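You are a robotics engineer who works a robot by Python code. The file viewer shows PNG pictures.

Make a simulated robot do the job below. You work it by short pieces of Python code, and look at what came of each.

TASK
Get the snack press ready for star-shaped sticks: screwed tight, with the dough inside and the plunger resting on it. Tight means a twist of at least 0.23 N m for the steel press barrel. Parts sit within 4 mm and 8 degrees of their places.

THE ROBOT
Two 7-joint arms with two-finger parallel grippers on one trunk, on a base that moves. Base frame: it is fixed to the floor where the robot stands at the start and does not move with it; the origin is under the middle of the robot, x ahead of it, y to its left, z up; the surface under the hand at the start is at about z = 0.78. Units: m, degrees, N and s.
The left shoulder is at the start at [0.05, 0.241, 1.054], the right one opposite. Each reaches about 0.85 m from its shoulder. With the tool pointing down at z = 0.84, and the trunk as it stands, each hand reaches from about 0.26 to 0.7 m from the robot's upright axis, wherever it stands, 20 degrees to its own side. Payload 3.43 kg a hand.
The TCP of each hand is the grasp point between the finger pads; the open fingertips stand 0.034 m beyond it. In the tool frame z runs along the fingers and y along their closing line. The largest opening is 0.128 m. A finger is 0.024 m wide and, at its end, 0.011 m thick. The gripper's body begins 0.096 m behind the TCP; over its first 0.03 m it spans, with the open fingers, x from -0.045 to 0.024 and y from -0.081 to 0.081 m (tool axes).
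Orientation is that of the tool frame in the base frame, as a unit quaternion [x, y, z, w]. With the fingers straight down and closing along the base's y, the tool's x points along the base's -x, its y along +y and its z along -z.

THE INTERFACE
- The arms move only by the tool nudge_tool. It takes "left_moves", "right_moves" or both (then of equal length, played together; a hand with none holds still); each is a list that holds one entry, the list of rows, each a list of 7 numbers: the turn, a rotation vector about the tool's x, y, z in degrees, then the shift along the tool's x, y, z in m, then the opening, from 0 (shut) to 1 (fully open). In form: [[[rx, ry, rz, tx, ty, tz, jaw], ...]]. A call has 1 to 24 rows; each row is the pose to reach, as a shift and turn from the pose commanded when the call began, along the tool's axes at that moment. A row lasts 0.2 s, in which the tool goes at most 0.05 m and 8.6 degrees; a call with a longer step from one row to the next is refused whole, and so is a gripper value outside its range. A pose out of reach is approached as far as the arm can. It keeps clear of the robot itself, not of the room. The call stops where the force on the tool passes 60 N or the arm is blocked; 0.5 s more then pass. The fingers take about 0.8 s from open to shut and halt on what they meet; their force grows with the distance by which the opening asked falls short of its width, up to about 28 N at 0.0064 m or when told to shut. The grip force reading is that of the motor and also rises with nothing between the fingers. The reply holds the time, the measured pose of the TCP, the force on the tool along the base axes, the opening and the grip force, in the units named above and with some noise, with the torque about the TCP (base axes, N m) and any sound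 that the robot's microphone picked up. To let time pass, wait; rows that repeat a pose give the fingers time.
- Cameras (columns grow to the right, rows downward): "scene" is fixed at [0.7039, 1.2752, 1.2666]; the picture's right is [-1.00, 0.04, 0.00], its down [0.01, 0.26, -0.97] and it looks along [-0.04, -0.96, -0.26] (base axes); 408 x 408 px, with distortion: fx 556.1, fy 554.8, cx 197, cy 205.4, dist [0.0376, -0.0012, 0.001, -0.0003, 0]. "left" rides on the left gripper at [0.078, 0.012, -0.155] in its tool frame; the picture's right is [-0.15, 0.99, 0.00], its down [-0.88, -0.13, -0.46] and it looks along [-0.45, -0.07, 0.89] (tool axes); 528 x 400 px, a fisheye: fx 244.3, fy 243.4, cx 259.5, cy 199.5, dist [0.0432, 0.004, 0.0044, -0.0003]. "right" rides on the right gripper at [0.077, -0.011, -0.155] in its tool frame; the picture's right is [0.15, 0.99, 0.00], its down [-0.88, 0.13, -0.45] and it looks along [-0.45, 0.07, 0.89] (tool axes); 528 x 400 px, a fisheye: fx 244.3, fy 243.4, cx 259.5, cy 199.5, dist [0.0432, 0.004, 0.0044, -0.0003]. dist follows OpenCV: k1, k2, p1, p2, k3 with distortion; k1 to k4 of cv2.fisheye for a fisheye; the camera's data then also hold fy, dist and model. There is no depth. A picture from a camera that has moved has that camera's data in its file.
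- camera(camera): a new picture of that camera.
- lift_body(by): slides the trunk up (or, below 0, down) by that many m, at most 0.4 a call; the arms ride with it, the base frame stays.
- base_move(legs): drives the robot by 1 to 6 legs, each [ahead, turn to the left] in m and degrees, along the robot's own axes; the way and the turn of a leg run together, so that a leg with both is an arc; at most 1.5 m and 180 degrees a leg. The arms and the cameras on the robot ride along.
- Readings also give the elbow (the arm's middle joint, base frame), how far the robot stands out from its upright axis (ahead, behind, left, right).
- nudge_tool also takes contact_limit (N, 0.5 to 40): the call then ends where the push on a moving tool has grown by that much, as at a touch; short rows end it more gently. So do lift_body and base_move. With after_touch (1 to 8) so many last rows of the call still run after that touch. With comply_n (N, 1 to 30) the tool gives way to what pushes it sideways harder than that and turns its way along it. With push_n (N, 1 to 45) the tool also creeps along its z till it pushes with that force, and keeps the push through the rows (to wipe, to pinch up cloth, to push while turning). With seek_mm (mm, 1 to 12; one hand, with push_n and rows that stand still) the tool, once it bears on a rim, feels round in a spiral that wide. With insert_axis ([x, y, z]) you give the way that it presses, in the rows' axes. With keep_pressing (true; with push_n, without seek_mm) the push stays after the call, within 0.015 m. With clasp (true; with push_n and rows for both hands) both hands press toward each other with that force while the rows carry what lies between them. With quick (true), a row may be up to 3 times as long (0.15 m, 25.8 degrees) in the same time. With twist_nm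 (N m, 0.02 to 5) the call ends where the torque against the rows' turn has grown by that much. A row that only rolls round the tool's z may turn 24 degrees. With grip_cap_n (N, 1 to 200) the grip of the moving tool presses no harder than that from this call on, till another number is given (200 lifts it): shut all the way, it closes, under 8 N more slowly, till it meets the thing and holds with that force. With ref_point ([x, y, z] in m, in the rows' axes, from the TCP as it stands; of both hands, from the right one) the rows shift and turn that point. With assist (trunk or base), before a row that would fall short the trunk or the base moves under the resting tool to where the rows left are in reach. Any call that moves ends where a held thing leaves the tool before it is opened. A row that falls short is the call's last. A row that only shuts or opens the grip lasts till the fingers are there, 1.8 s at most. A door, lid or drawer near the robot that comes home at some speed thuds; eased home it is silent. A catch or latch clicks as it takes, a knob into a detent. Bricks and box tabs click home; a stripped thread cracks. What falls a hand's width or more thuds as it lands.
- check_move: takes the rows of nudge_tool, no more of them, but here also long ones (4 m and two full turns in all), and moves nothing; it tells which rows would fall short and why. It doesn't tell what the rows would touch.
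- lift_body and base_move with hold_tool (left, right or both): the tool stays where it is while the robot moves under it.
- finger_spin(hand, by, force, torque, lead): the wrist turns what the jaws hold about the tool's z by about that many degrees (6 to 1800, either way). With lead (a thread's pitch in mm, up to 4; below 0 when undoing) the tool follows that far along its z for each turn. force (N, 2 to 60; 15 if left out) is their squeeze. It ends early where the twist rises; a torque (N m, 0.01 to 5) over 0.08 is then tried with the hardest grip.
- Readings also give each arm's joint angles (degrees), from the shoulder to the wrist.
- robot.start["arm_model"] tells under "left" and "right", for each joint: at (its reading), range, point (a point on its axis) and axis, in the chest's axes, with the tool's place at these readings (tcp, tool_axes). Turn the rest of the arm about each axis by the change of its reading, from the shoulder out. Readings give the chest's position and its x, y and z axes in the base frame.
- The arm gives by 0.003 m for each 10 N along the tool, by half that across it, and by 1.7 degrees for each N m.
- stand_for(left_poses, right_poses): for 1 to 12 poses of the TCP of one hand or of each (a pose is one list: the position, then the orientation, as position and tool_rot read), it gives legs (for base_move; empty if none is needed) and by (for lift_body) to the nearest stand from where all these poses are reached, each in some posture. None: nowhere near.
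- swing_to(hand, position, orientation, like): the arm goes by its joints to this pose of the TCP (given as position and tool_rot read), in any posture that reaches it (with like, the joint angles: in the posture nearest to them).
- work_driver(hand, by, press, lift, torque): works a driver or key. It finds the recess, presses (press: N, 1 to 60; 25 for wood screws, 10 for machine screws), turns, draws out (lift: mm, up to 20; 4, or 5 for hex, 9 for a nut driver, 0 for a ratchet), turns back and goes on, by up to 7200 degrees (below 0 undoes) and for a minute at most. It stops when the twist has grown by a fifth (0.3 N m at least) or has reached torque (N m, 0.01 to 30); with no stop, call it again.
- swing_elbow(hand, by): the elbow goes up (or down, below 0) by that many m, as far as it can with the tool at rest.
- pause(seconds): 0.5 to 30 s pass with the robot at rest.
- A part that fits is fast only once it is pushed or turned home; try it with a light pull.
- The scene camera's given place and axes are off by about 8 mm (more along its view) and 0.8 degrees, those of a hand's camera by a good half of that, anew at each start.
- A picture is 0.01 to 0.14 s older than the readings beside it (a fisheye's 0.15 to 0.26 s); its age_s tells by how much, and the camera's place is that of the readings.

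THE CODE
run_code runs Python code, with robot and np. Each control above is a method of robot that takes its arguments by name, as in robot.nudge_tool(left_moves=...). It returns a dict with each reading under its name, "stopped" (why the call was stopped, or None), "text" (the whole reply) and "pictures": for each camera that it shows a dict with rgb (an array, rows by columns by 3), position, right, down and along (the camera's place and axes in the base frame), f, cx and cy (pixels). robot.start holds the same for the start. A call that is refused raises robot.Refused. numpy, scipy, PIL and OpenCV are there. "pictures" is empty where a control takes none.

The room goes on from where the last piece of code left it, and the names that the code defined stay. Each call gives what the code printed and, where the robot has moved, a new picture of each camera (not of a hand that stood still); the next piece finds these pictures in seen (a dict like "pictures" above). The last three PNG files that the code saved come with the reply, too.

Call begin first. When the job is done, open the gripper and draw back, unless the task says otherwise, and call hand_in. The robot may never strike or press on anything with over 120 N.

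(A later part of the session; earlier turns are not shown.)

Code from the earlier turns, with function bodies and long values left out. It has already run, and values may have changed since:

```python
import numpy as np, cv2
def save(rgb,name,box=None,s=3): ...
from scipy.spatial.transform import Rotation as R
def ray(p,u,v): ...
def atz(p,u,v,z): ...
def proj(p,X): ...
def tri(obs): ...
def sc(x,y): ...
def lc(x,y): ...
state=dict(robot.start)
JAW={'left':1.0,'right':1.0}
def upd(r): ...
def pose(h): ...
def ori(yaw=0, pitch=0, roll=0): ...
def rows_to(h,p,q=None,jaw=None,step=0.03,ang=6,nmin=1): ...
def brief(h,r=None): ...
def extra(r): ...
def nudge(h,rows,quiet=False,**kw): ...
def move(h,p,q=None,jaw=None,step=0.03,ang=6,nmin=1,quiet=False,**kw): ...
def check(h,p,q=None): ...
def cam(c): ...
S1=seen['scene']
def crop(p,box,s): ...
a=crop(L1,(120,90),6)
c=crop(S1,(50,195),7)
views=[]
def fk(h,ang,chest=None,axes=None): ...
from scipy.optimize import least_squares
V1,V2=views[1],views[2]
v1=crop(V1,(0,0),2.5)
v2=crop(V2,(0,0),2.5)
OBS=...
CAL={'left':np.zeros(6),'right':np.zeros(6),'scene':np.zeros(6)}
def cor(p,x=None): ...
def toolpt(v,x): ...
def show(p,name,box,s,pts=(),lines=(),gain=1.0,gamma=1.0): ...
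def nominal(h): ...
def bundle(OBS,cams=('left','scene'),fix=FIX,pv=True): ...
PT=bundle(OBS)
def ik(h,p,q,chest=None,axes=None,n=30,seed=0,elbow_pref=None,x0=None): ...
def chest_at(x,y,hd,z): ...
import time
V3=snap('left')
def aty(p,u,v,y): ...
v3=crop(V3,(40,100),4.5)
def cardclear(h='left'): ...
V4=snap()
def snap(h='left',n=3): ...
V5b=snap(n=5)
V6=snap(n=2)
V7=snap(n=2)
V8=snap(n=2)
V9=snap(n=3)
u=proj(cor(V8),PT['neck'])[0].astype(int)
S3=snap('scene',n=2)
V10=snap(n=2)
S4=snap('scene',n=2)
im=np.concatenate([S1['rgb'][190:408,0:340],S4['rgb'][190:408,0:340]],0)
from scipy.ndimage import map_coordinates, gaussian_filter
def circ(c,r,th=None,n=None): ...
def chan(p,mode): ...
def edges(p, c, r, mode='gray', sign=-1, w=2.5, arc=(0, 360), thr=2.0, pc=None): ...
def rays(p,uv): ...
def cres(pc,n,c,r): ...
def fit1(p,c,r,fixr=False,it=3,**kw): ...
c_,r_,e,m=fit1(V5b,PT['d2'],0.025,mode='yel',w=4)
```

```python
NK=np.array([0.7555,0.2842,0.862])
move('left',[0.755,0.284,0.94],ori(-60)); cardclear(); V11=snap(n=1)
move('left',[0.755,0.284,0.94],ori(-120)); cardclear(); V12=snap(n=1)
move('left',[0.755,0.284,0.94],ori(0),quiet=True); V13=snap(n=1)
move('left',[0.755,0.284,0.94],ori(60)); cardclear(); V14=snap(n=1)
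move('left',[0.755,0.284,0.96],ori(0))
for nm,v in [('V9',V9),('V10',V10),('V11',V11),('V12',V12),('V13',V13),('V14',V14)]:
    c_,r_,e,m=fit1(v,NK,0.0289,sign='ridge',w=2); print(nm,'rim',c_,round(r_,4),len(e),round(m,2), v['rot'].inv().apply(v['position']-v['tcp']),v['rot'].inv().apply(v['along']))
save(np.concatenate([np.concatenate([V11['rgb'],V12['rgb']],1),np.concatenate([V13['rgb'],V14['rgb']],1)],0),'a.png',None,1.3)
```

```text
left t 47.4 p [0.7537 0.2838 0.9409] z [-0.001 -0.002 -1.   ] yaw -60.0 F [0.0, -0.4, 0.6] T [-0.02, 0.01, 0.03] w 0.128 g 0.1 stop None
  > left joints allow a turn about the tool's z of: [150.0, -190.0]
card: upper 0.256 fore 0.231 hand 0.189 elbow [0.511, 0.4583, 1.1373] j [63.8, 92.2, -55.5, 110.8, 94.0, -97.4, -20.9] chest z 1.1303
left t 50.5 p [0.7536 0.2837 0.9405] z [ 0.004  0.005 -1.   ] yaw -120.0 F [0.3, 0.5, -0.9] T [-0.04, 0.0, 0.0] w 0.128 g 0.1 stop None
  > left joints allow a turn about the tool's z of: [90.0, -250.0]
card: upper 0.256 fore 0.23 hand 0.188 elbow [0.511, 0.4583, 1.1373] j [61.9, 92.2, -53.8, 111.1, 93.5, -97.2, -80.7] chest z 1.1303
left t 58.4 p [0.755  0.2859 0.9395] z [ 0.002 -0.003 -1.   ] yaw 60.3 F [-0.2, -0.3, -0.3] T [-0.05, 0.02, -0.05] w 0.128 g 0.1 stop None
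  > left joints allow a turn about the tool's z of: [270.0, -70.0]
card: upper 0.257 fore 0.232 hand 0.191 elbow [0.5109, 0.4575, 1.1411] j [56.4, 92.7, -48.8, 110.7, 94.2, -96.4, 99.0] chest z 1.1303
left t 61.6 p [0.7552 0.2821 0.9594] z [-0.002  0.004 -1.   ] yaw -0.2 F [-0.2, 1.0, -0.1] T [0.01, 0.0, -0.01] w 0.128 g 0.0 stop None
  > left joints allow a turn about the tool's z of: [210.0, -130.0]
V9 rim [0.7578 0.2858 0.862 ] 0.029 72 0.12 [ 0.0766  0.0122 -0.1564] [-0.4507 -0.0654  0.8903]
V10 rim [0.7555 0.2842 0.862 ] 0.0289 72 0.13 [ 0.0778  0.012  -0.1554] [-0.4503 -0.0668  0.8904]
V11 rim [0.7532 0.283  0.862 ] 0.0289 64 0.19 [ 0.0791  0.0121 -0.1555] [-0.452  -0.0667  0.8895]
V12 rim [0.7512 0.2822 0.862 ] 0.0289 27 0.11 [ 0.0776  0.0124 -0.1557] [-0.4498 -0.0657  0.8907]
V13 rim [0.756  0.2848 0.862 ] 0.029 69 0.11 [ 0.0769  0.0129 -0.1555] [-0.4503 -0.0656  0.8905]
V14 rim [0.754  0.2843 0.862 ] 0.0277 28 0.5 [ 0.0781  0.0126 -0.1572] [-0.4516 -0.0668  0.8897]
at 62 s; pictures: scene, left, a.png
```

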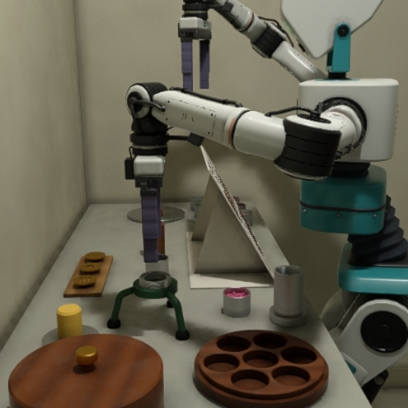

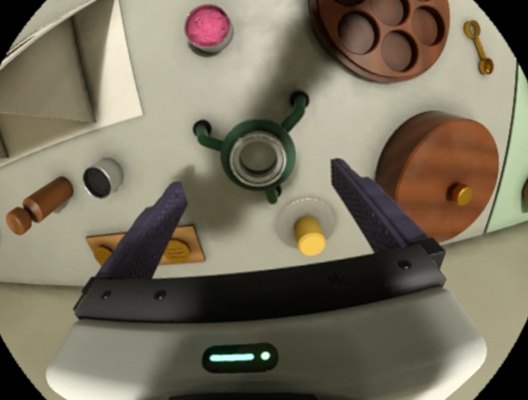

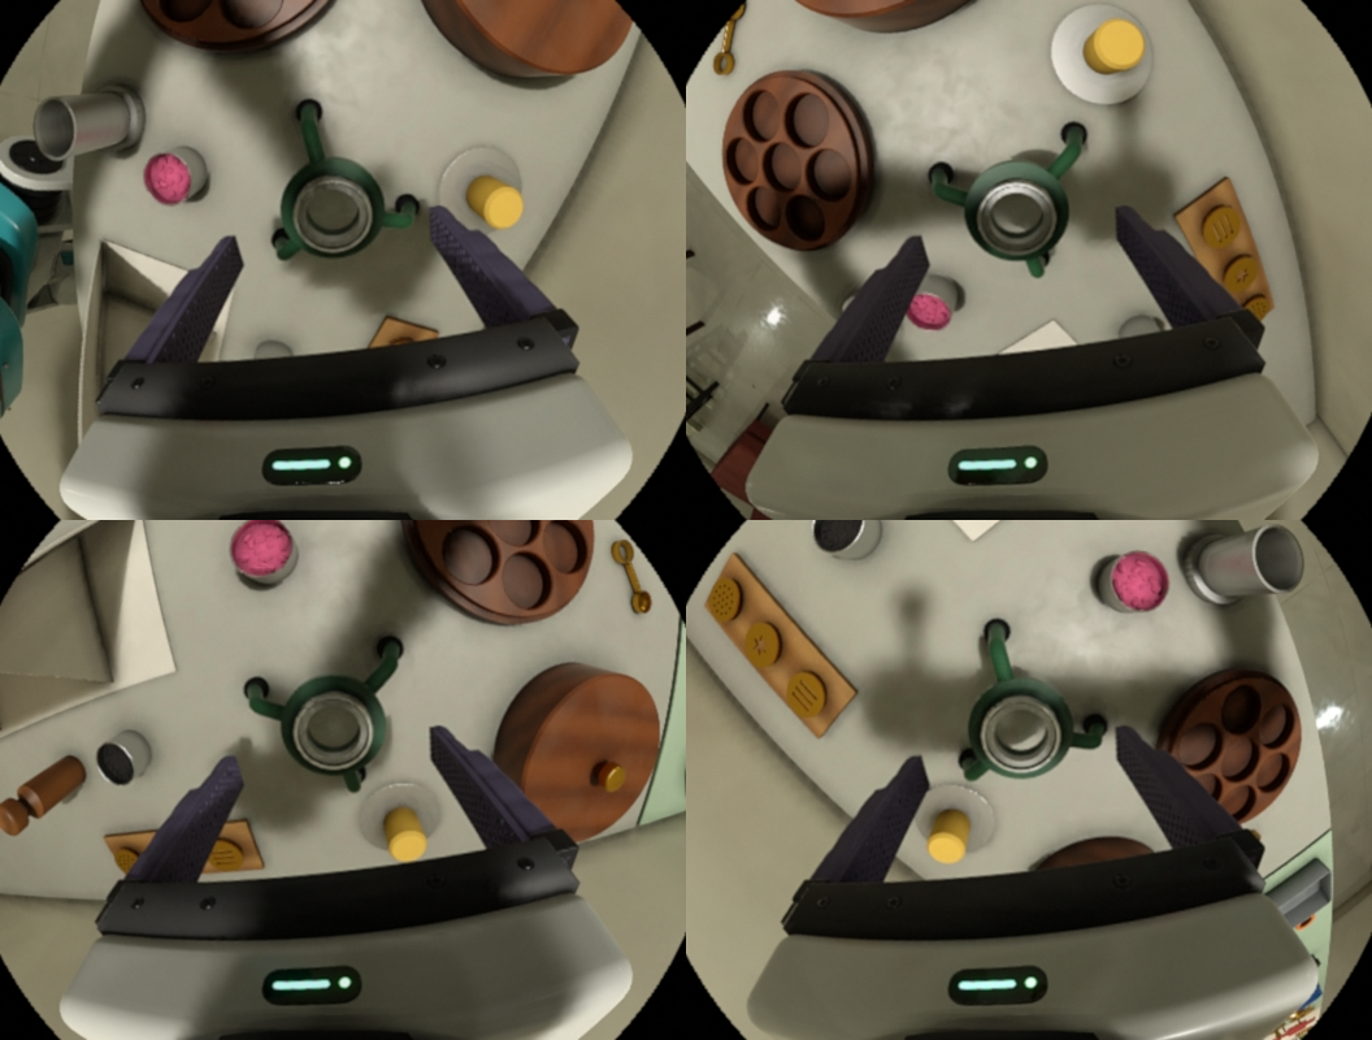

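```python
NL=nominal('left'); print({k:NL[k] for k in ('position','right','down','along')})
def blend(v):
    # average the camera's own pose reading with that derived from the TCP reading
    if v.get('blended') or 'tcp' not in v: return v
    N=NL
    pos=v['tcp']+v['rot'].apply(N['position'])
    M1=v['rot'].as_matrix()@np.array([N['right'],N['down'],N['along']]).T
    M0=np.array([v['right'],v['down'],v['along']]).T
    M=R.from_matrix([M0,M1]).mean().as_matrix()
    v['position']=(v['position']+pos)/2; v['right'],v['down'],v['along']=M.T; v['blended']=True
    return v
for v in views:
    if v['hand']=='left': blend(v)
V0=views[0]
VS=dict(V0=V0,V1=V1,V2=V2,V3=V3,V4=V4,V5=V5b,V6=V6,V7=V7,V8=V8,V9=V9,V10=V10,V11=V11,V12=V12,V13=V13,V14=V14)
O2={}
def addobs(name,c0,r,vs,minn=45,maxm=0.3,tol=0.0012,**kw):
    O2[name]=[]
    for k in vs:
        v=VS[k]; c_,r_,e,m=fit1(v,c0,r,**kw)
        ok=len(e)>=minn and m<maxm and abs(r_-r)<tol
        print(name,k,c_,round(r_,4),len(e),round(m,2),ok)
        if ok: O2[name].append((v,*proj(cor(v),c_)[0]))
addobs('neck0',PT['neck'],0.0289,['V0','V1','V2','V3','V6','V7','V8'],sign='ridge',w=2)
addobs('neck',NK,0.0289,['V9','V10','V11','V12','V13','V14'],minn=40,sign='ridge',w=1.6)
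addobs('d1',[0.916,0.118,0.7926],0.0253,['V1','V3','V4','V5','V12','V14'],mode='yel',w=2.5)
addobs('d2',[0.917,0.037,0.7926],0.0253,['V1','V2','V4','V5','V12','V14'],mode='yel',w=2.5)
addobs('barrel',PT['barrel'],0.029,['V0','V1','V2','V3','V7','V11','V14'],sign='ridge',w=2.5,tol=0.003)
```

```text
{'position': array([ 0.0779,  0.0121, -0.1557]), 'right': array([-0.1468,  0.9892, -0.    ]), 'down': array([-0.8803, -0.1307, -0.4561]), 'along': array([-0.4512, -0.0669,  0.8899])}
neck0 V0 [0.7173 0.2422 0.8623] 0.0302 15 1.14 False
neck0 V1 [0.7145 0.2425 0.8623] 0.0274 29 0.51 False
neck0 V2 [0.7211 0.2442 0.8623] 0.029 33 0.22 False
neck0 V3 [0.7162 0.2415 0.8623] 0.0288 60 0.21 True
neck0 V6 [0.7148 0.2419 0.8623] 0.0288 72 0.12 True
neck0 V7 [0.717  0.2383 0.8623] 0.0285 39 0.46 False
neck0 V8 [0.7166 0.2416 0.8623] 0.0289 69 0.14 True
neck V9 [0.757  0.2855 0.862 ] 0.029 72 0.12 True
neck V10 [0.7557 0.2843 0.862 ] 0.029 72 0.13 True
neck V11 [0.7534 0.2826 0.862 ] 0.0289 65 0.16 True
neck V12 [0.7556 0.285  0.862 ] 0.0299 17 0.39 False
neck V13 [0.7556 0.2842 0.862 ] 0.029 69 0.11 True
neck V14 [0.7549 0.2837 0.862 ] 0.0279 29 0.44 False
d1 V1 [0.9214 0.1111 0.7926] 0.0251 35 0.68 False
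d1 V3 [0.9185 0.1155 0.7926] 0.0254 48 0.32 False
d1 V4 [0.9153 0.1182 0.7926] 0.0251 72 0.04 True
d1 V5 [0.9161 0.1188 0.7926] 0.0254 72 0.01 True
d1 V12 [0.9161 0.1138 0.7926] 0.0255 62 0.28 True
d1 V14 [0.9195 0.1174 0.7926] 0.0254 51 0.5 False
d2 V1 [0.922  0.0293 0.7926] 0.0248 35 0.67 False
d2 V2 [0.9205 0.0376 0.7926] 0.0223 34 0.36 False
d2 V4 [0.916  0.0372 0.7926] 0.0252 70 0.2 True
d2 V5 [0.9169 0.0373 0.7926] 0.0255 72 0.16 True
d2 V12 [0.9163 0.0327 0.7926] 0.0262 54 0.37 False
d2 V14 [0.921  0.0363 0.7926] 0.0262 43 0.37 False
barrel V0 [0.504  0.2829 0.8726] 0.0262 61 0.12 True
barrel V1 [0.5037 0.2841 0.8726] 0.0291 19 0.55 False
barrel V2 [0.5036 0.2842 0.8726] 0.0263 69 0.19 True
barrel V3 [0.5014 0.283  0.8726] 0.0264 72 0.14 True
barrel V7 [0.5015 0.2807 0.8726] 0.0276 43 0.21 False
barrel V11 [0.4982 0.2826 0.8726] 0.0276 51 0.35 False
barrel V14 [0.5062 0.2849 0.8726] 0.0303 17 0.34 False
at 62 s; pictures: none, as the robot has not moved
```

```python
def fkp(h='left'):
    p,q,_=fk(h,state[h+'_joint angles'],chest=CH,axes=AX); return p,q
CH=np.array(state['chest position']);AX=np.array(state['chest axes'])
move('left',[0.755,0.284,0.915],ori(0),jaw=0.05/0.128,nmin=5); print(fkp()[0],state['chest position'])
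V15=snap(n=1)
c_,r_,e,m=fit1(V15,NK,0.0289,sign='ridge',w=2); print(c_,r_,len(e),m)
def down(h,d,lim=3,step=0.002,jaw=None,**kw):
    n=int(np.ceil(abs(d)/step)); j=JAW[h] if jaw is None else jaw
    return nudge(h,[[0,0,0,0,0,d*i/n,j] for i in range(1,n+1)],contact_limit=lim,**kw)
r=down('left',0.026,lim=3,step=0.0015); print(fkp()[0])
r=upd(robot.pause(seconds=1)); brief('left'); print(fkp()[0])
V16=snap(n=1)
show(V16,'a.png',(190,120,330,240),8)
```

```text
left t 63.1 p [0.7529 0.2845 0.9152] z [-0.004 -0.006 -1.   ] yaw 0.2 F [0.1, 0.4, -0.8] T [0.04, 0.01, 0.02] w 0.0499 g 0.1 stop None
  > left joints allow a turn about the tool's z of: [210.0, -130.0]
[0.7535 0.2857 0.917 ] [0.267, -0.0416, 1.1303]
[0.7565 0.2849 0.862 ] 0.029036495976405112 50 0.20003720931769178
left t 65.7 p [0.7544 0.2849 0.9083] z [-0.004 -0.006 -1.   ] yaw 0.2 F [-0.4, 1.0, 0.3] T [0.03, 0.01, 0.02] w 0.0499 g 0.4 stop stopped in row 8 (left hand): the force on the tool changed by as much as was asked; the commanded pose now lies on the row's line, as far along as the tool got
  > left joints allow a turn about the tool's z of: [210.0, -130.0]
  > stopped in row 8 (left hand): the force on the tool changed by as much as was asked; the commanded pose now lies on the row's line, as far along as the tool got
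[0.7541 0.2852 0.9088]
left t 66.7 p [0.7549 0.2853 0.9078] z [-0.004 -0.006 -1.   ] yaw 0.2 F [0.3, 0.3, -0.7] T [0.05, -0.01, -0.01] w 0.0499 g 0.2 stop None
[0.7539 0.2866 0.9088]
at 67 s; pictures: scene, left, a.png
```

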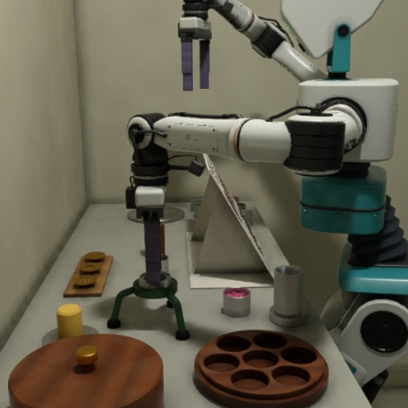

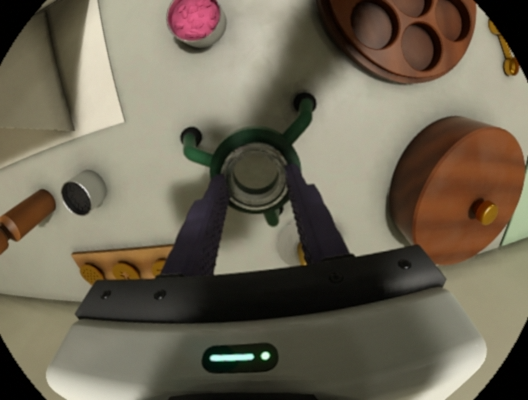

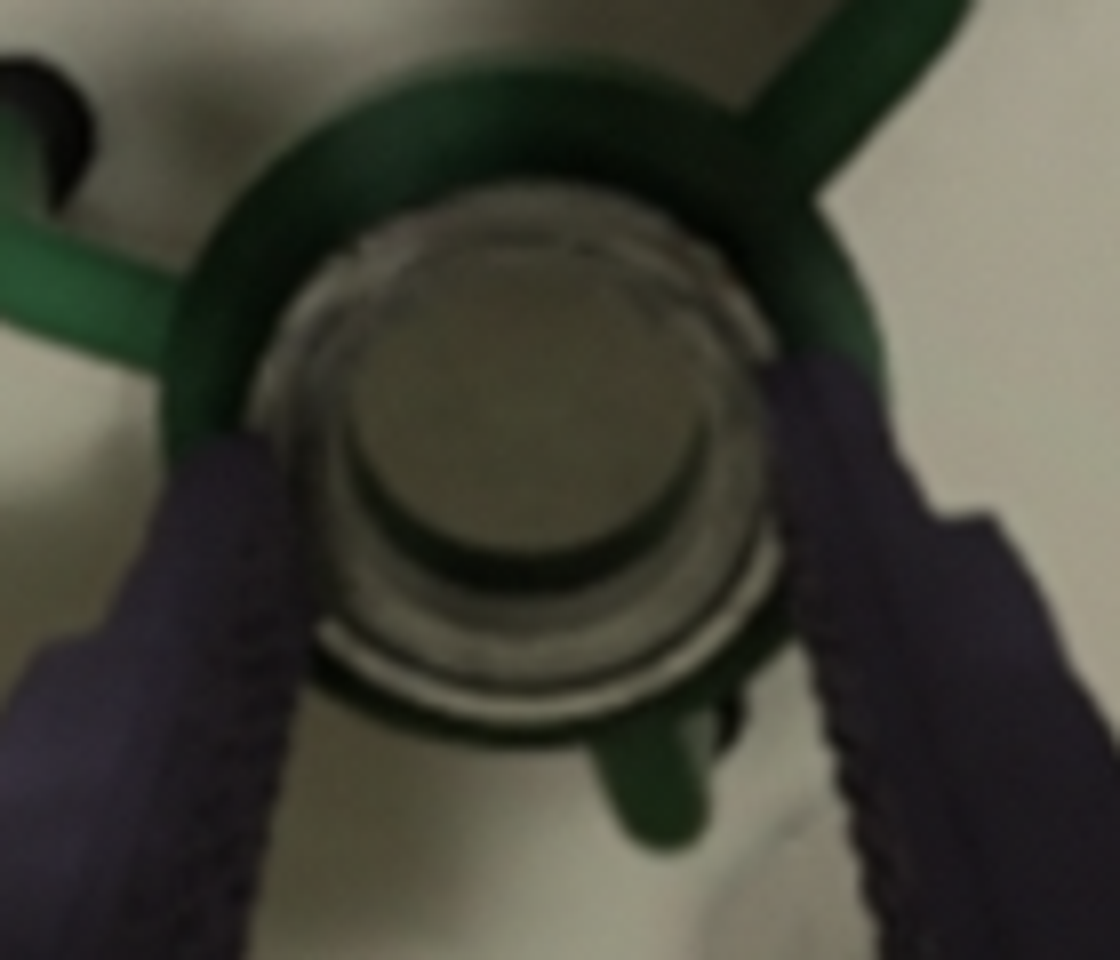

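```python
def hold(h='left',n=3,jaw=None,**kw):
    return nudge(h,[[0,0,0,0,0,0,JAW[h] if jaw is None else jaw]]*n,**kw)
def shift(h,t,n=2,nh=3,jaw=None,rv=(0,0,0),**kw):
    j=JAW[h] if jaw is None else jaw; t=np.array(t,float); rv=np.array(rv,float)
    return nudge(h,[[*(rv*i/n),*(t*i/n),j] for i in range(1,n+1)]+[[*rv,*t,j]]*nh,**kw)
def extra(r):
    for l in r['text'].split('\n'):
        if not any(l.startswith(k) for k in ('time','left_','right_','trunk travel','robot x','stands out','chest ','left joints allow','right joints allow','stopped in')) and l.strip(): print('  >',l)
for i in range(3):
    r=shift('left',[0,0,0.0015]); print(fkp()[0])
    if r['left_wrist_force'][2]>4: break
```

```text
left t 68.2 p [0.7551 0.2849 0.9076] z [ 0.     0.002 -1.   ] yaw -0.0 F [-1.2, -0.1, 3.3] T [0.1, 0.03, 0.05] w 0.05 g 0.1 stop None
[0.7545 0.2863 0.9083]
left t 69.3 p [0.7547 0.2847 0.9079] z [ 0.     0.002 -1.   ] yaw -0.0 F [-0.7, 1.6, 7.1] T [0.09, 0.07, -0.03] w 0.0502 g 0.0 stop None
[0.7546 0.2855 0.9078]
at 69 s; pictures: scene
```

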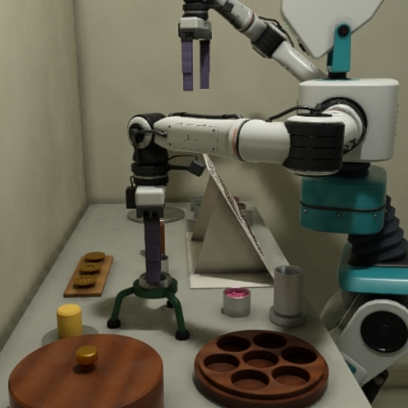

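```python
shift('left',[0,0,-0.015],nh=0)
blend(V15);blend(V16)
VS.update(V15=V15,V16=V16)
O3={k:list(v) for k,v in OBS.items() if k not in('neck','barrel','d1','d2','d3')}
O3['neck0']=O2['neck0']+[c(880,512)]
O3['neck']=list(O2['neck'])
c_,r_,e,m=fit1(V15,NK,0.0289,sign='ridge',w=2); O3['neck'].append((V15,*proj(cor(V15),c_)[0]))
O3['barrel']=O2['barrel']+[sc(1012,491)]
for k in ('V0','V2','V3'):
    c_,r_,e,m=fit1(VS[k],PT['barrel'],0.0263,sign='ridge',w=2.5); 
    if not any(o[0] is VS[k] for o in O3['barrel']): O3['barrel'].append((VS[k],*proj(cor(VS[k]),c_)[0]))
O3['d1']=O2['d1']+[a(515,778),v1(626,633),c(243,595)]
O3['d2']=O2['d2']+[v1(567,661),v2(276,593),c(281,505)]
w4=crop(V4,(110,0),4.5); w5=crop(V5b,(60,0),3.3)
O3['bc1']+=[w4(758,578),w5(822,385),v3(734,552)]
O3['bc2']+=[w4(807,727),w5(838,537),v3(772,672)]
O3['cardbase']+=[w4(561,210),v3(571,216)]
O3['dough']+=[w4(1180,546),w5(1208,430),v3(1103,606)]
def bundle2(OBS,known={},cams=('left','scene')):
    names=list(OBS); X0=np.array([tri(OBS[n])[0] for n in names]); nc=len(cams); ids=[]
    for n in names:
        for p,u,v in OBS[n]:
            if p['hand']!='scene' and id(p) not in ids: ids.append(id(p))
    nv=len(ids)
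    def un(x): return {k:x[6*i:6*i+6] for i,k in enumerate(cams)},x[6*nc:6*nc+6*nv].reshape(-1,6),x[6*nc+6*nv:-2].reshape(-1,3),x[-2:]
    def cp(p,C,D): return cor(p,C[p['hand']]+(D[ids.index(id(p))] if id(p) in ids else 0))
    TIP=[(1,-1,0.064,(180.4,181.0)),(-1,-1,0.064,(186.6,203.0)),(1,1,0.064,(330.9,159.3)),(-1,1,0.064,(331.3,183.8)),(1,-1,0.025,(222.4,173.6)),(1,1,0.025,(284.9,164.9))]
    def res(x):
        C,D,X,f=un(x); out=[]
        for n,Xi in zip(names,X):
            for p,u,v in OBS[n]: out+=list((proj(cp(p,C,D),Xi)[0]-[u,v])/0.5)
            if n in known: out.append((Xi[2]-known[n])/0.0005)
        pc=cor(NL,C['left'])
        for sx,sy,hw,uv in TIP: out+=list((proj(pc,[sx*f[0],sy*(hw+f[1]),0.034])[0]-uv)/0.7)
        for k in cams:
            s=1 if k=='scene' else 0.6
            out+=list(C[k][:3]/np.radians(0.8*s))+list(C[k][3:]/(np.array([0.006,0.006,0.016])*s))
        out+=list((D[:,:3]/np.radians(0.12)).ravel())+list((D[:,3:]/0.0007).ravel())
        return np.array(out)
    s=least_squares(res,np.r_[np.zeros(6*nc+6*nv),X0.ravel(),0.012,0],x_scale=0.01,max_nfev=12)
    C,D,X,f=un(s.x); print('cost',s.cost,len(s.fun),'finger',f)
    for k in cams: CAL[k]=C[k]; print(k,np.degrees(CAL[k][:3]),CAL[k][3:])
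    print('tips',np.array([proj(cor(NL),[sx*f[0],sy*(hw+f[1]),0.034])[0]-uv for sx,sy,hw,uv in TIP]).round(1).ravel())
    out={}
    for n,Xi in zip(names,X):
        out[n]=Xi; print(n,Xi,np.array([proj(cp(p,C,D),Xi)[0]-[u,v] for p,u,v in OBS[n]]).round(1).ravel())
    return out
CAL_old={k:v.copy() for k,v in CAL.items()}
t0=time.time(); PT2=bundle2(O3,{'neck':0.8738,'neck0':0.8738}); print(time.time()-t0)
```

```text
left t 70.1 p [0.754 0.285 0.921] z [ 0.    -0.006 -1.   ] yaw 0.1 F [-1.1, 0.3, 0.1] T [0.01, 0.02, 0.0] w 0.0503 g 0.0 stop None
cost 31.81211038552888 264 finger [0.0115 0.0021]
left [-0.3582  0.394   0.271 ] [ 0.0013 -0.0021 -0.006 ]
scene [ 1.0895 -0.6664  0.3164] [0.0047 0.0088 0.0179]
tips [-0.3 -0.3  0.4  0.2 -0.5 -0.2 -0.2 -0.5 -0.   0.4  0.5 -0. ]
foot1 [0.6683 0.3089 0.7864] [-0.  -0.1 -0.1 -0.2  0.1  0.7  0.4 -0.2  0.   0.1]
foot2 [0.6803 0.1709 0.7855] [ 0.   0.4 -0.2  0.5  0.1 -0.2  0.3 -0.5]
dough [0.9011 0.3425 0.8383] [ 0.2 -0.4  0.1  0.2  0.3  0.1 -0.  -0.  -0.1  0.  -0.1  0.5]
bc1 [0.8739 0.1576 0.787 ] [-0.2 -0.3 -0.4 -0.3 -0.  -0.2  0.1  0.2  0.3  0.2 -0.1  0.2]
bc2 [0.9521 0.1582 0.7888] [ 0.1  0.1  0.5  0.3 -0.2 -0.1 -0.1  0.2 -0.2 -0.5 -0.  -0.3]
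cardb [0.4946 0.1226 0.7809] [-0.2 -0.9 -0.5 -0.5 -0.4  1.2]
cardbase [0.6842 0.1281 0.7867] [-0.1 -0.2 -0.5  0.1  0.  -0.   0.2 -0.1  0.4 -0.1]
cardtop [0.6446 0.1267 1.0467] [ 0.3 -0.4 -0.3  0.2]
knob [0.8322 0.5643 0.8764] [-0.4 -0.2  0.4  0.7  0.1  0.2]
pink [0.5955 0.2493 0.8236] [-0.2  0.1 -0.3 -0.2  0.3  0.2  0.3  0. ]
black [0.7604 0.0391 0.8248] [ 0.2  0.3 -0.  -0.4 -0.1 -0.1]
neck0 [0.7142 0.2429 0.8738] [ 0.1 -0.3 -0.   0.1 -0.   0.  -0.  -0. ]
neck [0.7526 0.2849 0.8738] [-0.  -0.1  0.  -0.1  0.   0.1  0.1 -0.   0.   0.1]
barrel [0.5015 0.2833 0.8803] [ 0.   0.2  0.2 -0.2 -0.2  0.  -0.2  0.1]
d1 [0.9141 0.118  0.804 ] [-0.1 -0.1 -0.1  0.1 -0.2  0.  -0.   0.4  0.1 -0.3 -0.1 -0. ]
d2 [0.9147 0.0374 0.804 ] [-0.1 -0.1 -0.1  0.1  0.5 -0.1 -0.  -0.1  0.1 -0.1]
9.908682346343994
at 70 s; pictures: scene, left
```

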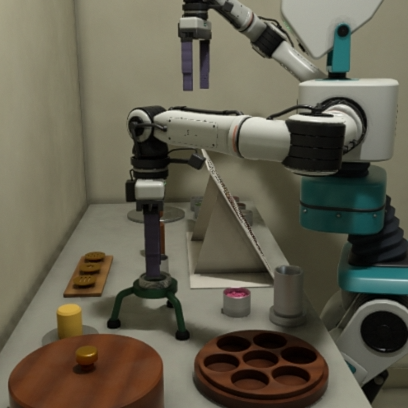

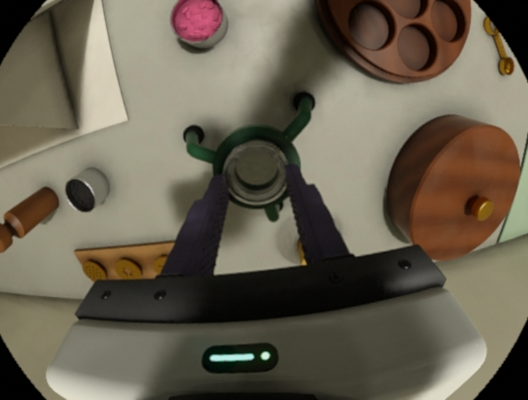

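```python
NK=np.array([0.7526,0.2849,0.8738])
V17=snap(n=1); blend(V17)
for v in (V9,V10,V11,V13,V15,V16,V17):
    c_,r_,e,m=fit1(v,NK,0.028,sign='ridge',w=2); print(c_,round(r_,4),len(e),round(m,2))
move('left',[0.7526,0.2849,0.915],ori(0),jaw=0.085/0.128,nmin=4)
r=down('left',0.015,lim=3,step=0.003)
r=hold('left',1,jaw=0.0,grip_cap_n=22); r=hold('left',3)
```

```text
[0.753  0.285  0.8738] 0.0284 72 0.11
[0.7529 0.2848 0.8738] 0.0285 72 0.13
[0.7523 0.2855 0.8738] 0.0283 65 0.11
[0.7526 0.2846 0.8738] 0.0284 69 0.1
[0.7522 0.2849 0.8738] 0.0283 48 0.17
[0.7533 0.2842 0.8738] 0.0284 35 0.1
[0.7523 0.285  0.8738] 0.0285 52 0.11
left t 71.6 p [0.7538 0.2855 0.9134] z [-0.002 -0.006 -1.   ] yaw 0.1 F [-0.6, 0.3, -0.1] T [0.03, 0.0, 0.0] w 0.0852 g 0.1 stop None
left t 73.1 p [0.7518 0.2857 0.899 ] z [-0.002 -0.004 -1.   ] yaw 0.1 F [-0.4, 0.8, -1.1] T [0.0, 0.02, 0.01] w 0.0852 g 0.1 stop None
left t 74.7 p [0.752  0.2854 0.8989] z [ 0.006 -0.004 -1.   ] yaw 0.1 F [-0.6, 0.0, 0.7] T [-0.03, -0.04, -0.01] w 0.0593 g 22.7 stop None
left t 75.4 p [0.752  0.2854 0.8989] z [ 0.006 -0.004 -1.   ] yaw 0.1 F [0.5, -0.1, -0.1] T [0.01, -0.01, -0.01] w 0.0593 g 22.8 stop None
at 75 s; pictures: scene, left
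```

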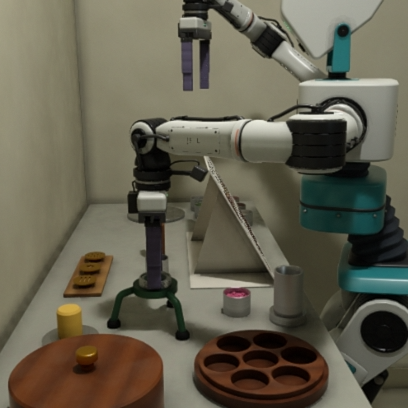

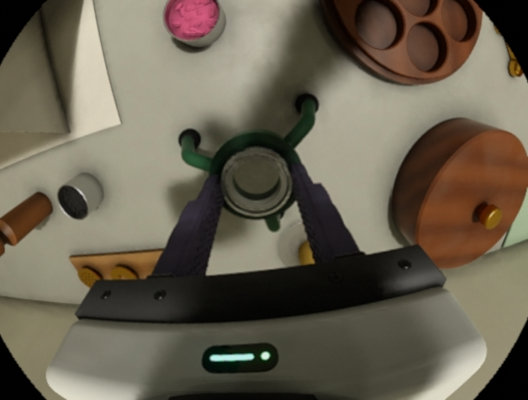

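```python
for i in range(4):
    r=shift('left',[0,0,-0.002],nh=4)
    if r['left_wrist_force'][2]<-12 or r['stopped']: break
```

```text
left t 76.7 p [0.7521 0.2854 0.8989] z [ 0.006 -0.004 -1.   ] yaw 0.1 F [-0.4, -1.4, -5.1] T [0.03, 0.02, 0.01] w 0.0593 g 22.5 stop None
left t 78.0 p [0.7542 0.2844 0.9001] z [ 0.008 -0.004 -1.   ] yaw 0.1 F [-0.1, -0.2, -9.0] T [0.01, 0.0, -0.02] w 0.0593 g 22.4 stop None
left t 79.3 p [0.7537 0.2856 0.904 ] z [ 0.006 -0.006 -1.   ] yaw 0.1 F [-0.8, 0.9, -8.8] T [-0.04, 0.03, -0.04] w 0.0593 g 22.3 stop None
left t 80.6 p [0.7543 0.2851 0.9058] z [ 0.008 -0.002 -1.   ] yaw 0.1 F [-0.7, -0.2, -9.1] T [0.01, -0.02, 0.0] w 0.0593 g 22.4 stop None
at 81 s; pictures: scene, left
```

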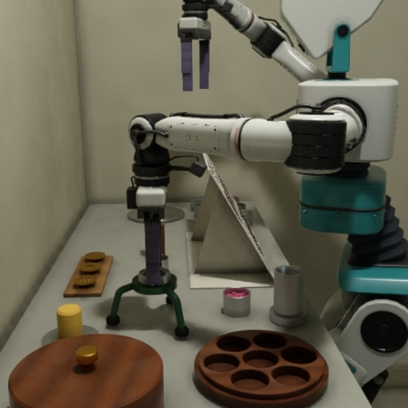

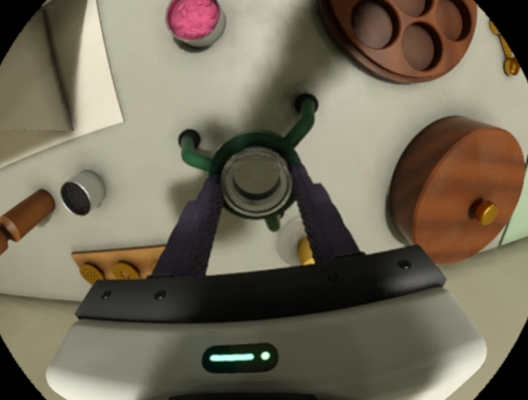

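```python
def bshift(h,d,n=None,nh=3,**kw):
    t=pose(h)[1].inv().apply(d)
    if n is None: n=max(2,int(np.ceil(np.linalg.norm(d)/0.01)))
    return shift(h,t,n=n,nh=nh,**kw)
bshift('left',[-0.019,-0.021,0],n=6)
for i in range(6):
    r=shift('left',[0,0,0.002],nh=3)
    if r['left_wrist_force'][2]>-1.5 or r['stopped']: break
hold('left',1,jaw=0.085/0.128); hold('left',2)
bshift('left',[0,0,0.05],nh=0)
V18=blend(snap(n=1))
NK,r_,e,m=fit1(V18,NK+[-0.019,-0.021,0],0.0284,sign='ridge',w=2); print(NK,r_,len(e),m)
```

```text
left t 82.5 p [0.7331 0.264  0.9065] z [ 0.004 -0.004 -1.   ] yaw 0.2 F [-0.1, 1.4, -9.4] T [0.01, 0.0, -0.04] w 0.0593 g 22.6 stop None
left t 83.6 p [0.7352 0.263  0.9066] z [ 0.004 -0.004 -1.   ] yaw 0.2 F [-0.2, -0.5, -9.8] T [-0.02, -0.02, -0.05] w 0.0593 g 23.1 stop None
left t 84.7 p [0.7343 0.2633 0.9041] z [ 0.004 -0.004 -1.   ] yaw 0.2 F [0.3, -0.5, -9.0] T [0.01, 0.0, 0.01] w 0.0593 g 22.3 stop None
left t 85.8 p [0.7338 0.2644 0.901 ] z [ 0.004 -0.004 -1.   ] yaw 0.2 F [0.2, 0.8, -8.9] T [-0.02, -0.04, 0.02] w 0.0593 g 22.2 stop None
left t 86.9 p [0.734  0.2636 0.9004] z [ 0.008 -0.004 -1.   ] yaw -0.0 F [0.3, 0.3, -8.2] T [0.04, -0.02, -0.04] w 0.0593 g 21.6 stop None
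left t 88.0 p [0.7339 0.2634 0.9003] z [ 0.01  -0.002 -1.   ] yaw -0.0 F [1.7, -0.8, -3.6] T [0.11, -0.06, -0.06] w 0.0593 g 22.6 stop None
left t 89.1 p [0.734  0.2634 0.9003] z [ 0.006 -0.004 -1.   ] yaw -0.0 F [1.0, -2.6, 3.1] T [0.03, -0.05, -0.04] w 0.0593 g 22.7 stop None
left t 90.8 p [0.7341 0.2636 0.9006] z [ 0.004 -0.004 -1.   ] yaw -0.0 F [0.8, -0.8, 0.6] T [-0.01, -0.01, 0.02] w 0.0856 g 0.1 stop None
left t 91.2 p [0.734  0.2636 0.9003] z [ 0.002 -0.    -1.   ] yaw -0.1 F [-0.1, -0.5, -1.8] T [0.0, -0.02, -0.01] w 0.0856 g 0.1 stop None
left t 92.6 p [0.734  0.2641 0.9465] z [ 0.004 -0.002 -1.   ] yaw -0.2 F [0.3, 0.2, -0.4] T [0.01, -0.05, 0.01] w 0.0856 g 0.0 stop None
[0.734  0.264  0.8738] 0.02853060508257888 72 0.18375667572211388
at 93 s; pictures: scene, left
```

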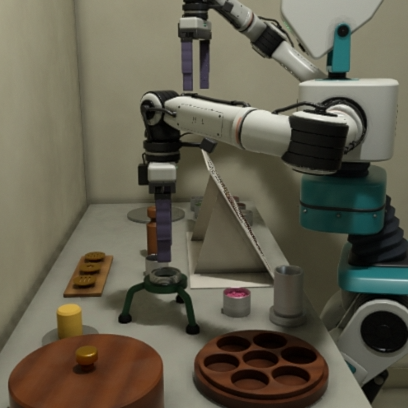

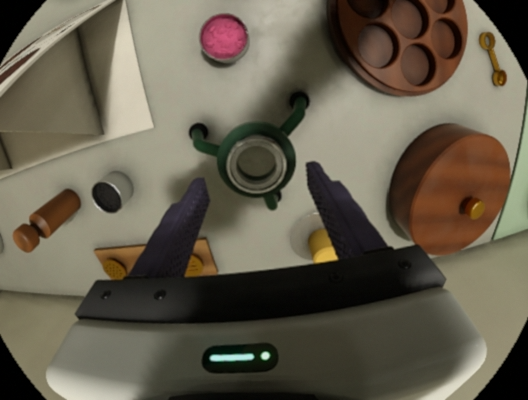

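```python
D2=PT2['d2'].copy()
move('left',[0.86,0.22,0.98],ori(0),jaw=0.064/0.128); cardclear()
check('left',[0.9147,0.0374,0.83],ori(0))
move('left',[0.905,0.08,0.96],ori(0)); cardclear()
V19=blend(snap(n=1))
```

```text
left t 94.5 p [0.8591 0.2205 0.979 ] z [-0.006 -0.002 -1.   ] yaw -0.1 F [0.1, 0.5, -0.4] T [0.01, -0.03, 0.0] w 0.0644 g 0.1 stop None
card: upper 0.204 fore 0.223 hand 0.235 elbow [0.6293, 0.3751, 1.1046] j [76.3, 64.7, -55.0, 85.7, 82.3, -112.0, 37.5] chest z 1.1288
every row is in reach
left t 95.9 p [0.9062 0.0806 0.9593] z [ 0.006  0.004 -1.   ] yaw 0.1 F [0.2, -0.6, -0.5] T [0.0, 0.02, 0.03] w 0.0644 g 0.0 stop None
card: upper 0.137 fore 0.158 hand 0.264 elbow [0.6906, 0.2729, 1.1125] j [84.4, 42.8, -67.0, 70.9, 79.1, -106.6, 45.8] chest z 1.129
at 96 s; pictures: scene, left
```

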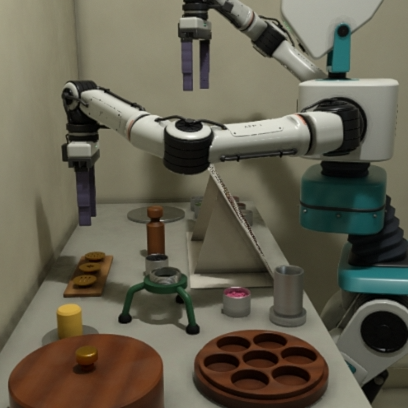

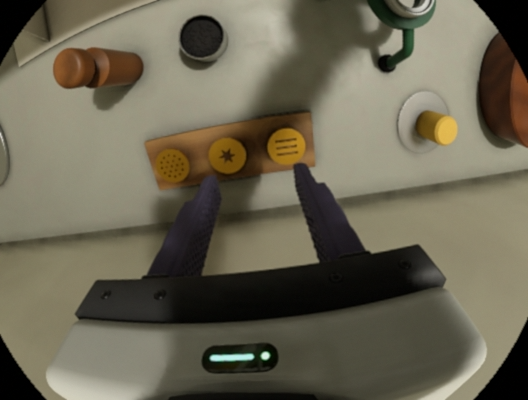

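```python
r=upd(robot.swing_elbow(hand='left',by=0.11)); extra(r); cardclear(); brief('left')
move('left',[0.9147,0.0374,0.92],ori(0),contact_limit=6); cardclear()
V20=blend(snap(n=1))
move('left',[0.9147,0.0374,0.875],ori(0),contact_limit=6); cardclear()
V21=blend(snap(n=2))
for v in (V4,V5b,V19,V20,V21):
    c_,r_,e,m=fit1(v,D2,0.0248,mode='yel',w=3); print(c_,round(r_,4),len(e),round(m,2))
show(V21,'a.png',(190,110,330,230),8,lines=[(e,'red')])
```

```text
card: upper 0.186 fore 0.212 hand 0.264 elbow [0.6756, 0.2697, 1.2178] j [114.4, 41.5, -119.9, 70.9, 111.1, -83.8, 43.7] chest z 1.1272
left t 98.2 p [0.9066 0.0804 0.9591] z [ 0.006  0.    -1.   ] yaw 0.2 F [-0.7, -0.5, -0.7] T [0.02, -0.02, 0.01] w 0.0644 g 0.0 stop None
left t 101.0 p [0.9144 0.0362 0.9218] z [ 0.006  0.    -1.   ] yaw 0.2 F [0.8, -0.1, -0.4] T [-0.01, 0.0, -0.03] w 0.0644 g 0.1 stop None
card: upper 0.162 fore 0.186 hand 0.272 elbow [0.6911, 0.2347, 1.1994] j [108.2, 35.1, -118.4, 66.1, 110.6, -80.3, 45.7] chest z 1.1273
left t 103.9 p [0.9148 0.0388 0.8766] z [ 0.002 -0.    -1.   ] yaw -0.1 F [0.5, -0.1, 0.3] T [0.02, 0.01, 0.0] w 0.0644 g 0.1 stop None
card: upper 0.152 fore 0.171 hand 0.273 elbow [0.6976, 0.2343, 1.1846] j [103.2, 35.0, -119.2, 65.8, 109.0, -75.2, 45.3] chest z 1.1317
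[0.9149 0.0379 0.804 ] 0.0251 70 0.2
[0.9151 0.0378 0.804 ] 0.0252 72 0.16
[0.9154 0.0385 0.804 ] 0.0252 72 0.13
[0.9147 0.0376 0.804 ] 0.0253 72 0.13
[0.9147 0.0386 0.804 ] 0.0255 72 0.12
at 105 s; pictures: scene, left, a.png
```

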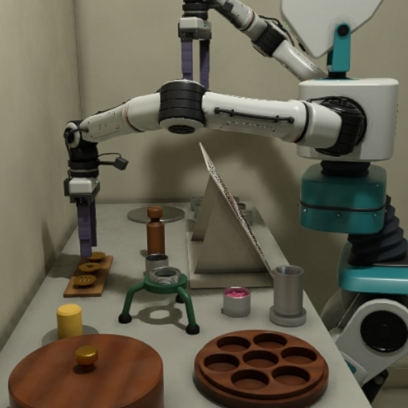

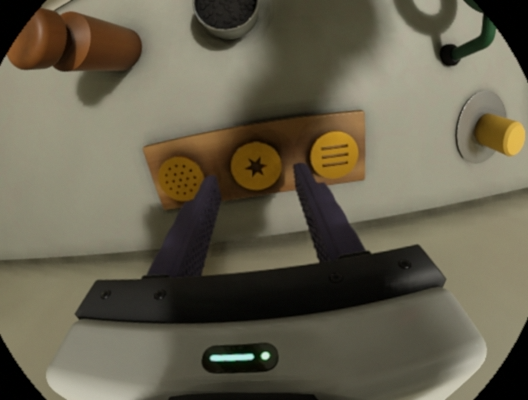

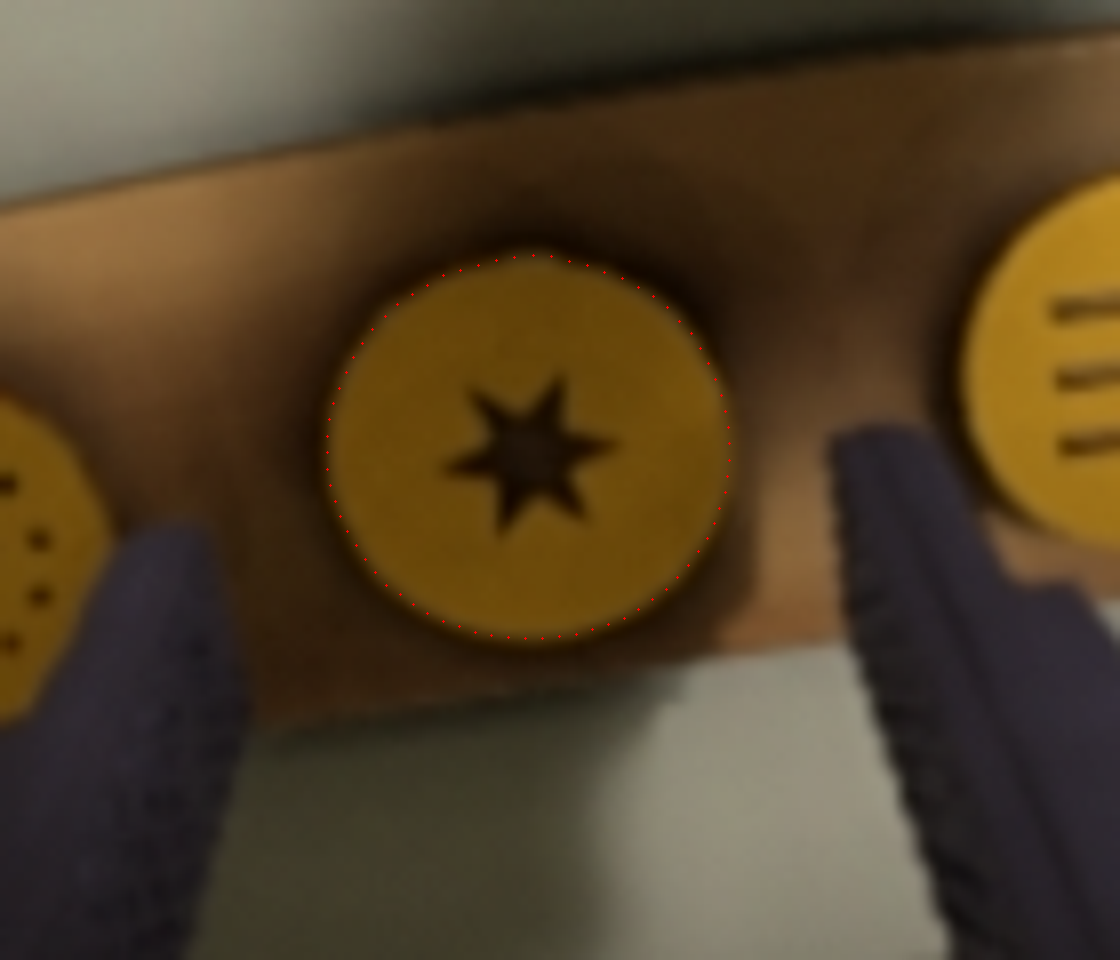

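```python
def tool_view(v):
    # the same picture with the camera placed in the tool frame (no pose noise)
    q=dict(v)
    for k in ('position','right','down','along'): q[k]=NL[k]
    return q
move('left',[0.9149,0.038,0.852],ori(0),jaw=0.018/0.128,nmin=5)
r=down('left',0.02,lim=2.5,step=0.001)
r=hold('left',4); print(fkp()[0])
r=shift('left',[0,0,0.001],nh=4)
S5=snap('scene',n=2)
show(S5,'a.png',(55,235,125,305),14,gamma=0.7)
cardclear()
```

```text
left t 106.4 p [0.9143 0.0368 0.8496] z [ 0.     0.002 -1.   ] yaw -0.0 F [-0.3, -0.8, 0.2] T [-0.02, 0.02, 0.01] w 0.0181 g 0.0 stop None
left t 109.5 p [0.9146 0.037  0.8395] z [ 0.     0.002 -1.   ] yaw -0.0 F [-0.2, 0.3, 0.4] T [-0.01, 0.01, -0.02] w 0.0181 g 0.1 stop stopped in row 13 (left hand): the force on the tool changed by as much as was asked; the commanded pose now lies on the row's line, as far along as the tool got
left t 110.3 p [0.9146 0.0368 0.8395] z [ 0.     0.002 -1.   ] yaw -0.0 F [0.1, 1.0, -0.2] T [0.01, 0.02, -0.02] w 0.0181 g 0.0 stop None
[0.9143 0.0373 0.8377]
left t 111.6 p [0.9146 0.0367 0.8395] z [ 0.     0.002 -1.   ] yaw -0.0 F [-1.1, 0.3, 0.4] T [-0.01, -0.03, 0.03] w 0.0181 g 0.0 stop None
card: upper 0.138 fore 0.155 hand 0.273 elbow [0.7003, 0.2287, 1.1621] j [99.5, 33.9, -120.5, 64.6, 108.6, -71.2, 45.2] chest z 1.1304
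at 113 s; pictures: scene, left, a.png
```

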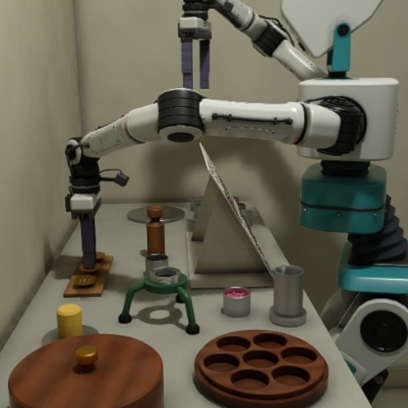

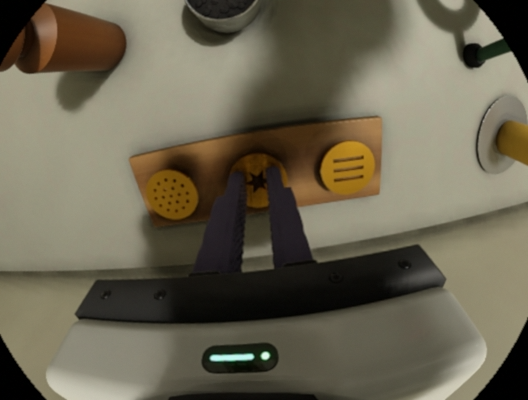

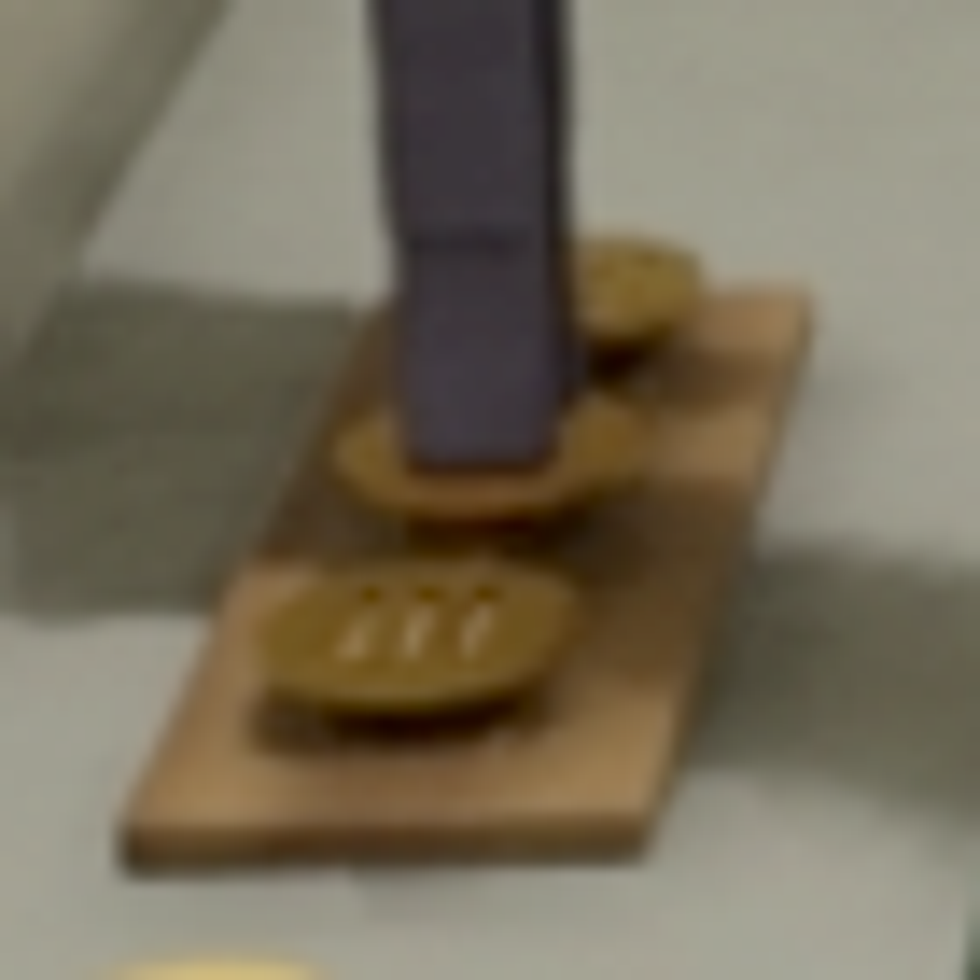

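```python
for i in range(3):
    r=shift('left',[0,0,0.001],nh=4); print(fkp()[0])
    if r['left_wrist_force'][2]>2: break
V22=blend(snap(n=2))
ZT=pose('left')[0][2]
shift('left',[0,0,-0.012],n=3,nh=1)
hold('left',1,jaw=0.062/0.128); hold('left',2)
V23=blend(snap(n=2))
c_,r_,e,m=fit1(V23,[0.9147,0.038,0.805],0.0252,mode='yel',w=3); print(c_,round(r_,4),len(e),round(m,2), V23['rot'].inv().apply(c_-V23['tcp']))
```

```text
left t 113.9 p [0.9146 0.0367 0.8394] z [ 0.     0.002 -1.   ] yaw -0.0 F [-1.7, 1.5, 3.5] T [0.0, 0.01, 0.01] w 0.0181 g 0.1 stop None
[0.9144 0.0372 0.8374]
left t 115.8 p [0.9153 0.0367 0.8491] z [ 0.     0.002 -1.   ] yaw -0.0 F [0.7, -0.3, 0.1] T [0.01, 0.01, 0.01] w 0.0181 g 0.1 stop None
left t 117.0 p [0.9153 0.0362 0.8492] z [ 0.     0.002 -1.   ] yaw -0.0 F [0.2, 1.0, 0.8] T [-0.01, -0.01, 0.04] w 0.0615 g 0.1 stop None
left t 117.5 p [0.9153 0.0363 0.8492] z [ 0.     0.002 -1.   ] yaw -0.0 F [-0.8, 0.3, 0.4] T [-0.02, -0.03, -0.03] w 0.0615 g 0.2 stop None
[0.915  0.0383 0.805 ] 0.0254 72 0.08 [0.0003 0.0019 0.0442]
at 119 s; pictures: scene, left
```

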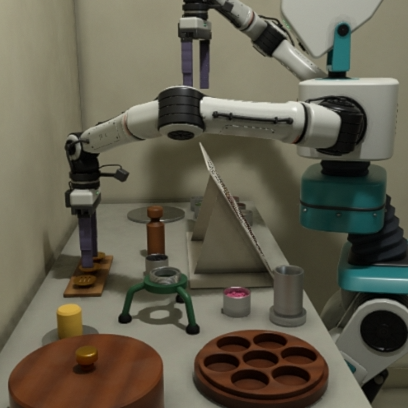

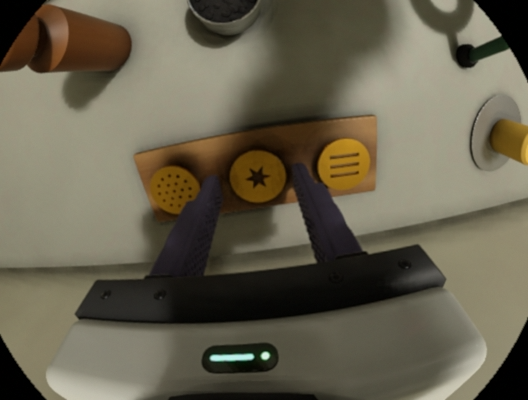

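```python
tv=tool_view(V23)
c_,r_,e,m=fit1(tv,[0,0.001,0.0445],0.0252,mode='yel',w=3); print(c_,r_,len(e),m)
shift('left',[c_[0],c_[1],0.0155],n=8,nh=2,contact_limit=4); print(fkp()[0])
V24=blend(snap(n=2)); tv=tool_view(V24)
for z in (0.027,0.029,0.031):
    c_,r_,e,m=fit1(tv,[0,0.0,z],0.0252,mode='yel',w=3); print(c_,round(r_,5),len(e),m)
for v,z in ((V23,0.0445),(V21,0.0716)):
    print(fit1(tool_view(v),[0,0.0,z],0.0252,mode='yel',w=3)[:2])
show(V24,'a.png',(190,120,330,240),8,gamma=0.7)
```

```text
[-0.0003  0.0014  0.0445] 0.025473816003574287 72 0.09155430066068102
left t 120.7 p [0.9164 0.0384 0.8344] z [ 0.     0.002 -1.   ] yaw -0.0 F [-0.4, -0.2, -0.2] T [0.0, -0.02, 0.04] w 0.0615 g 0.1 stop None
[0.9155 0.0395 0.8325]
[0.002  0.0005 0.027 ] 0.02528 72 0.08916833654990484
[0.0012 0.0003 0.029 ] 0.02555 72 0.08731834818180052
[0.0003 0.0002 0.031 ] 0.02581 72 0.0888957352801513
(array([-0.0003,  0.0014,  0.0445]), np.float64(0.02547753361333694))
(array([ 0.0004, -0.0002,  0.0716]), np.float64(0.02545596456687552))
at 122 s; pictures: scene, left, a.png
```

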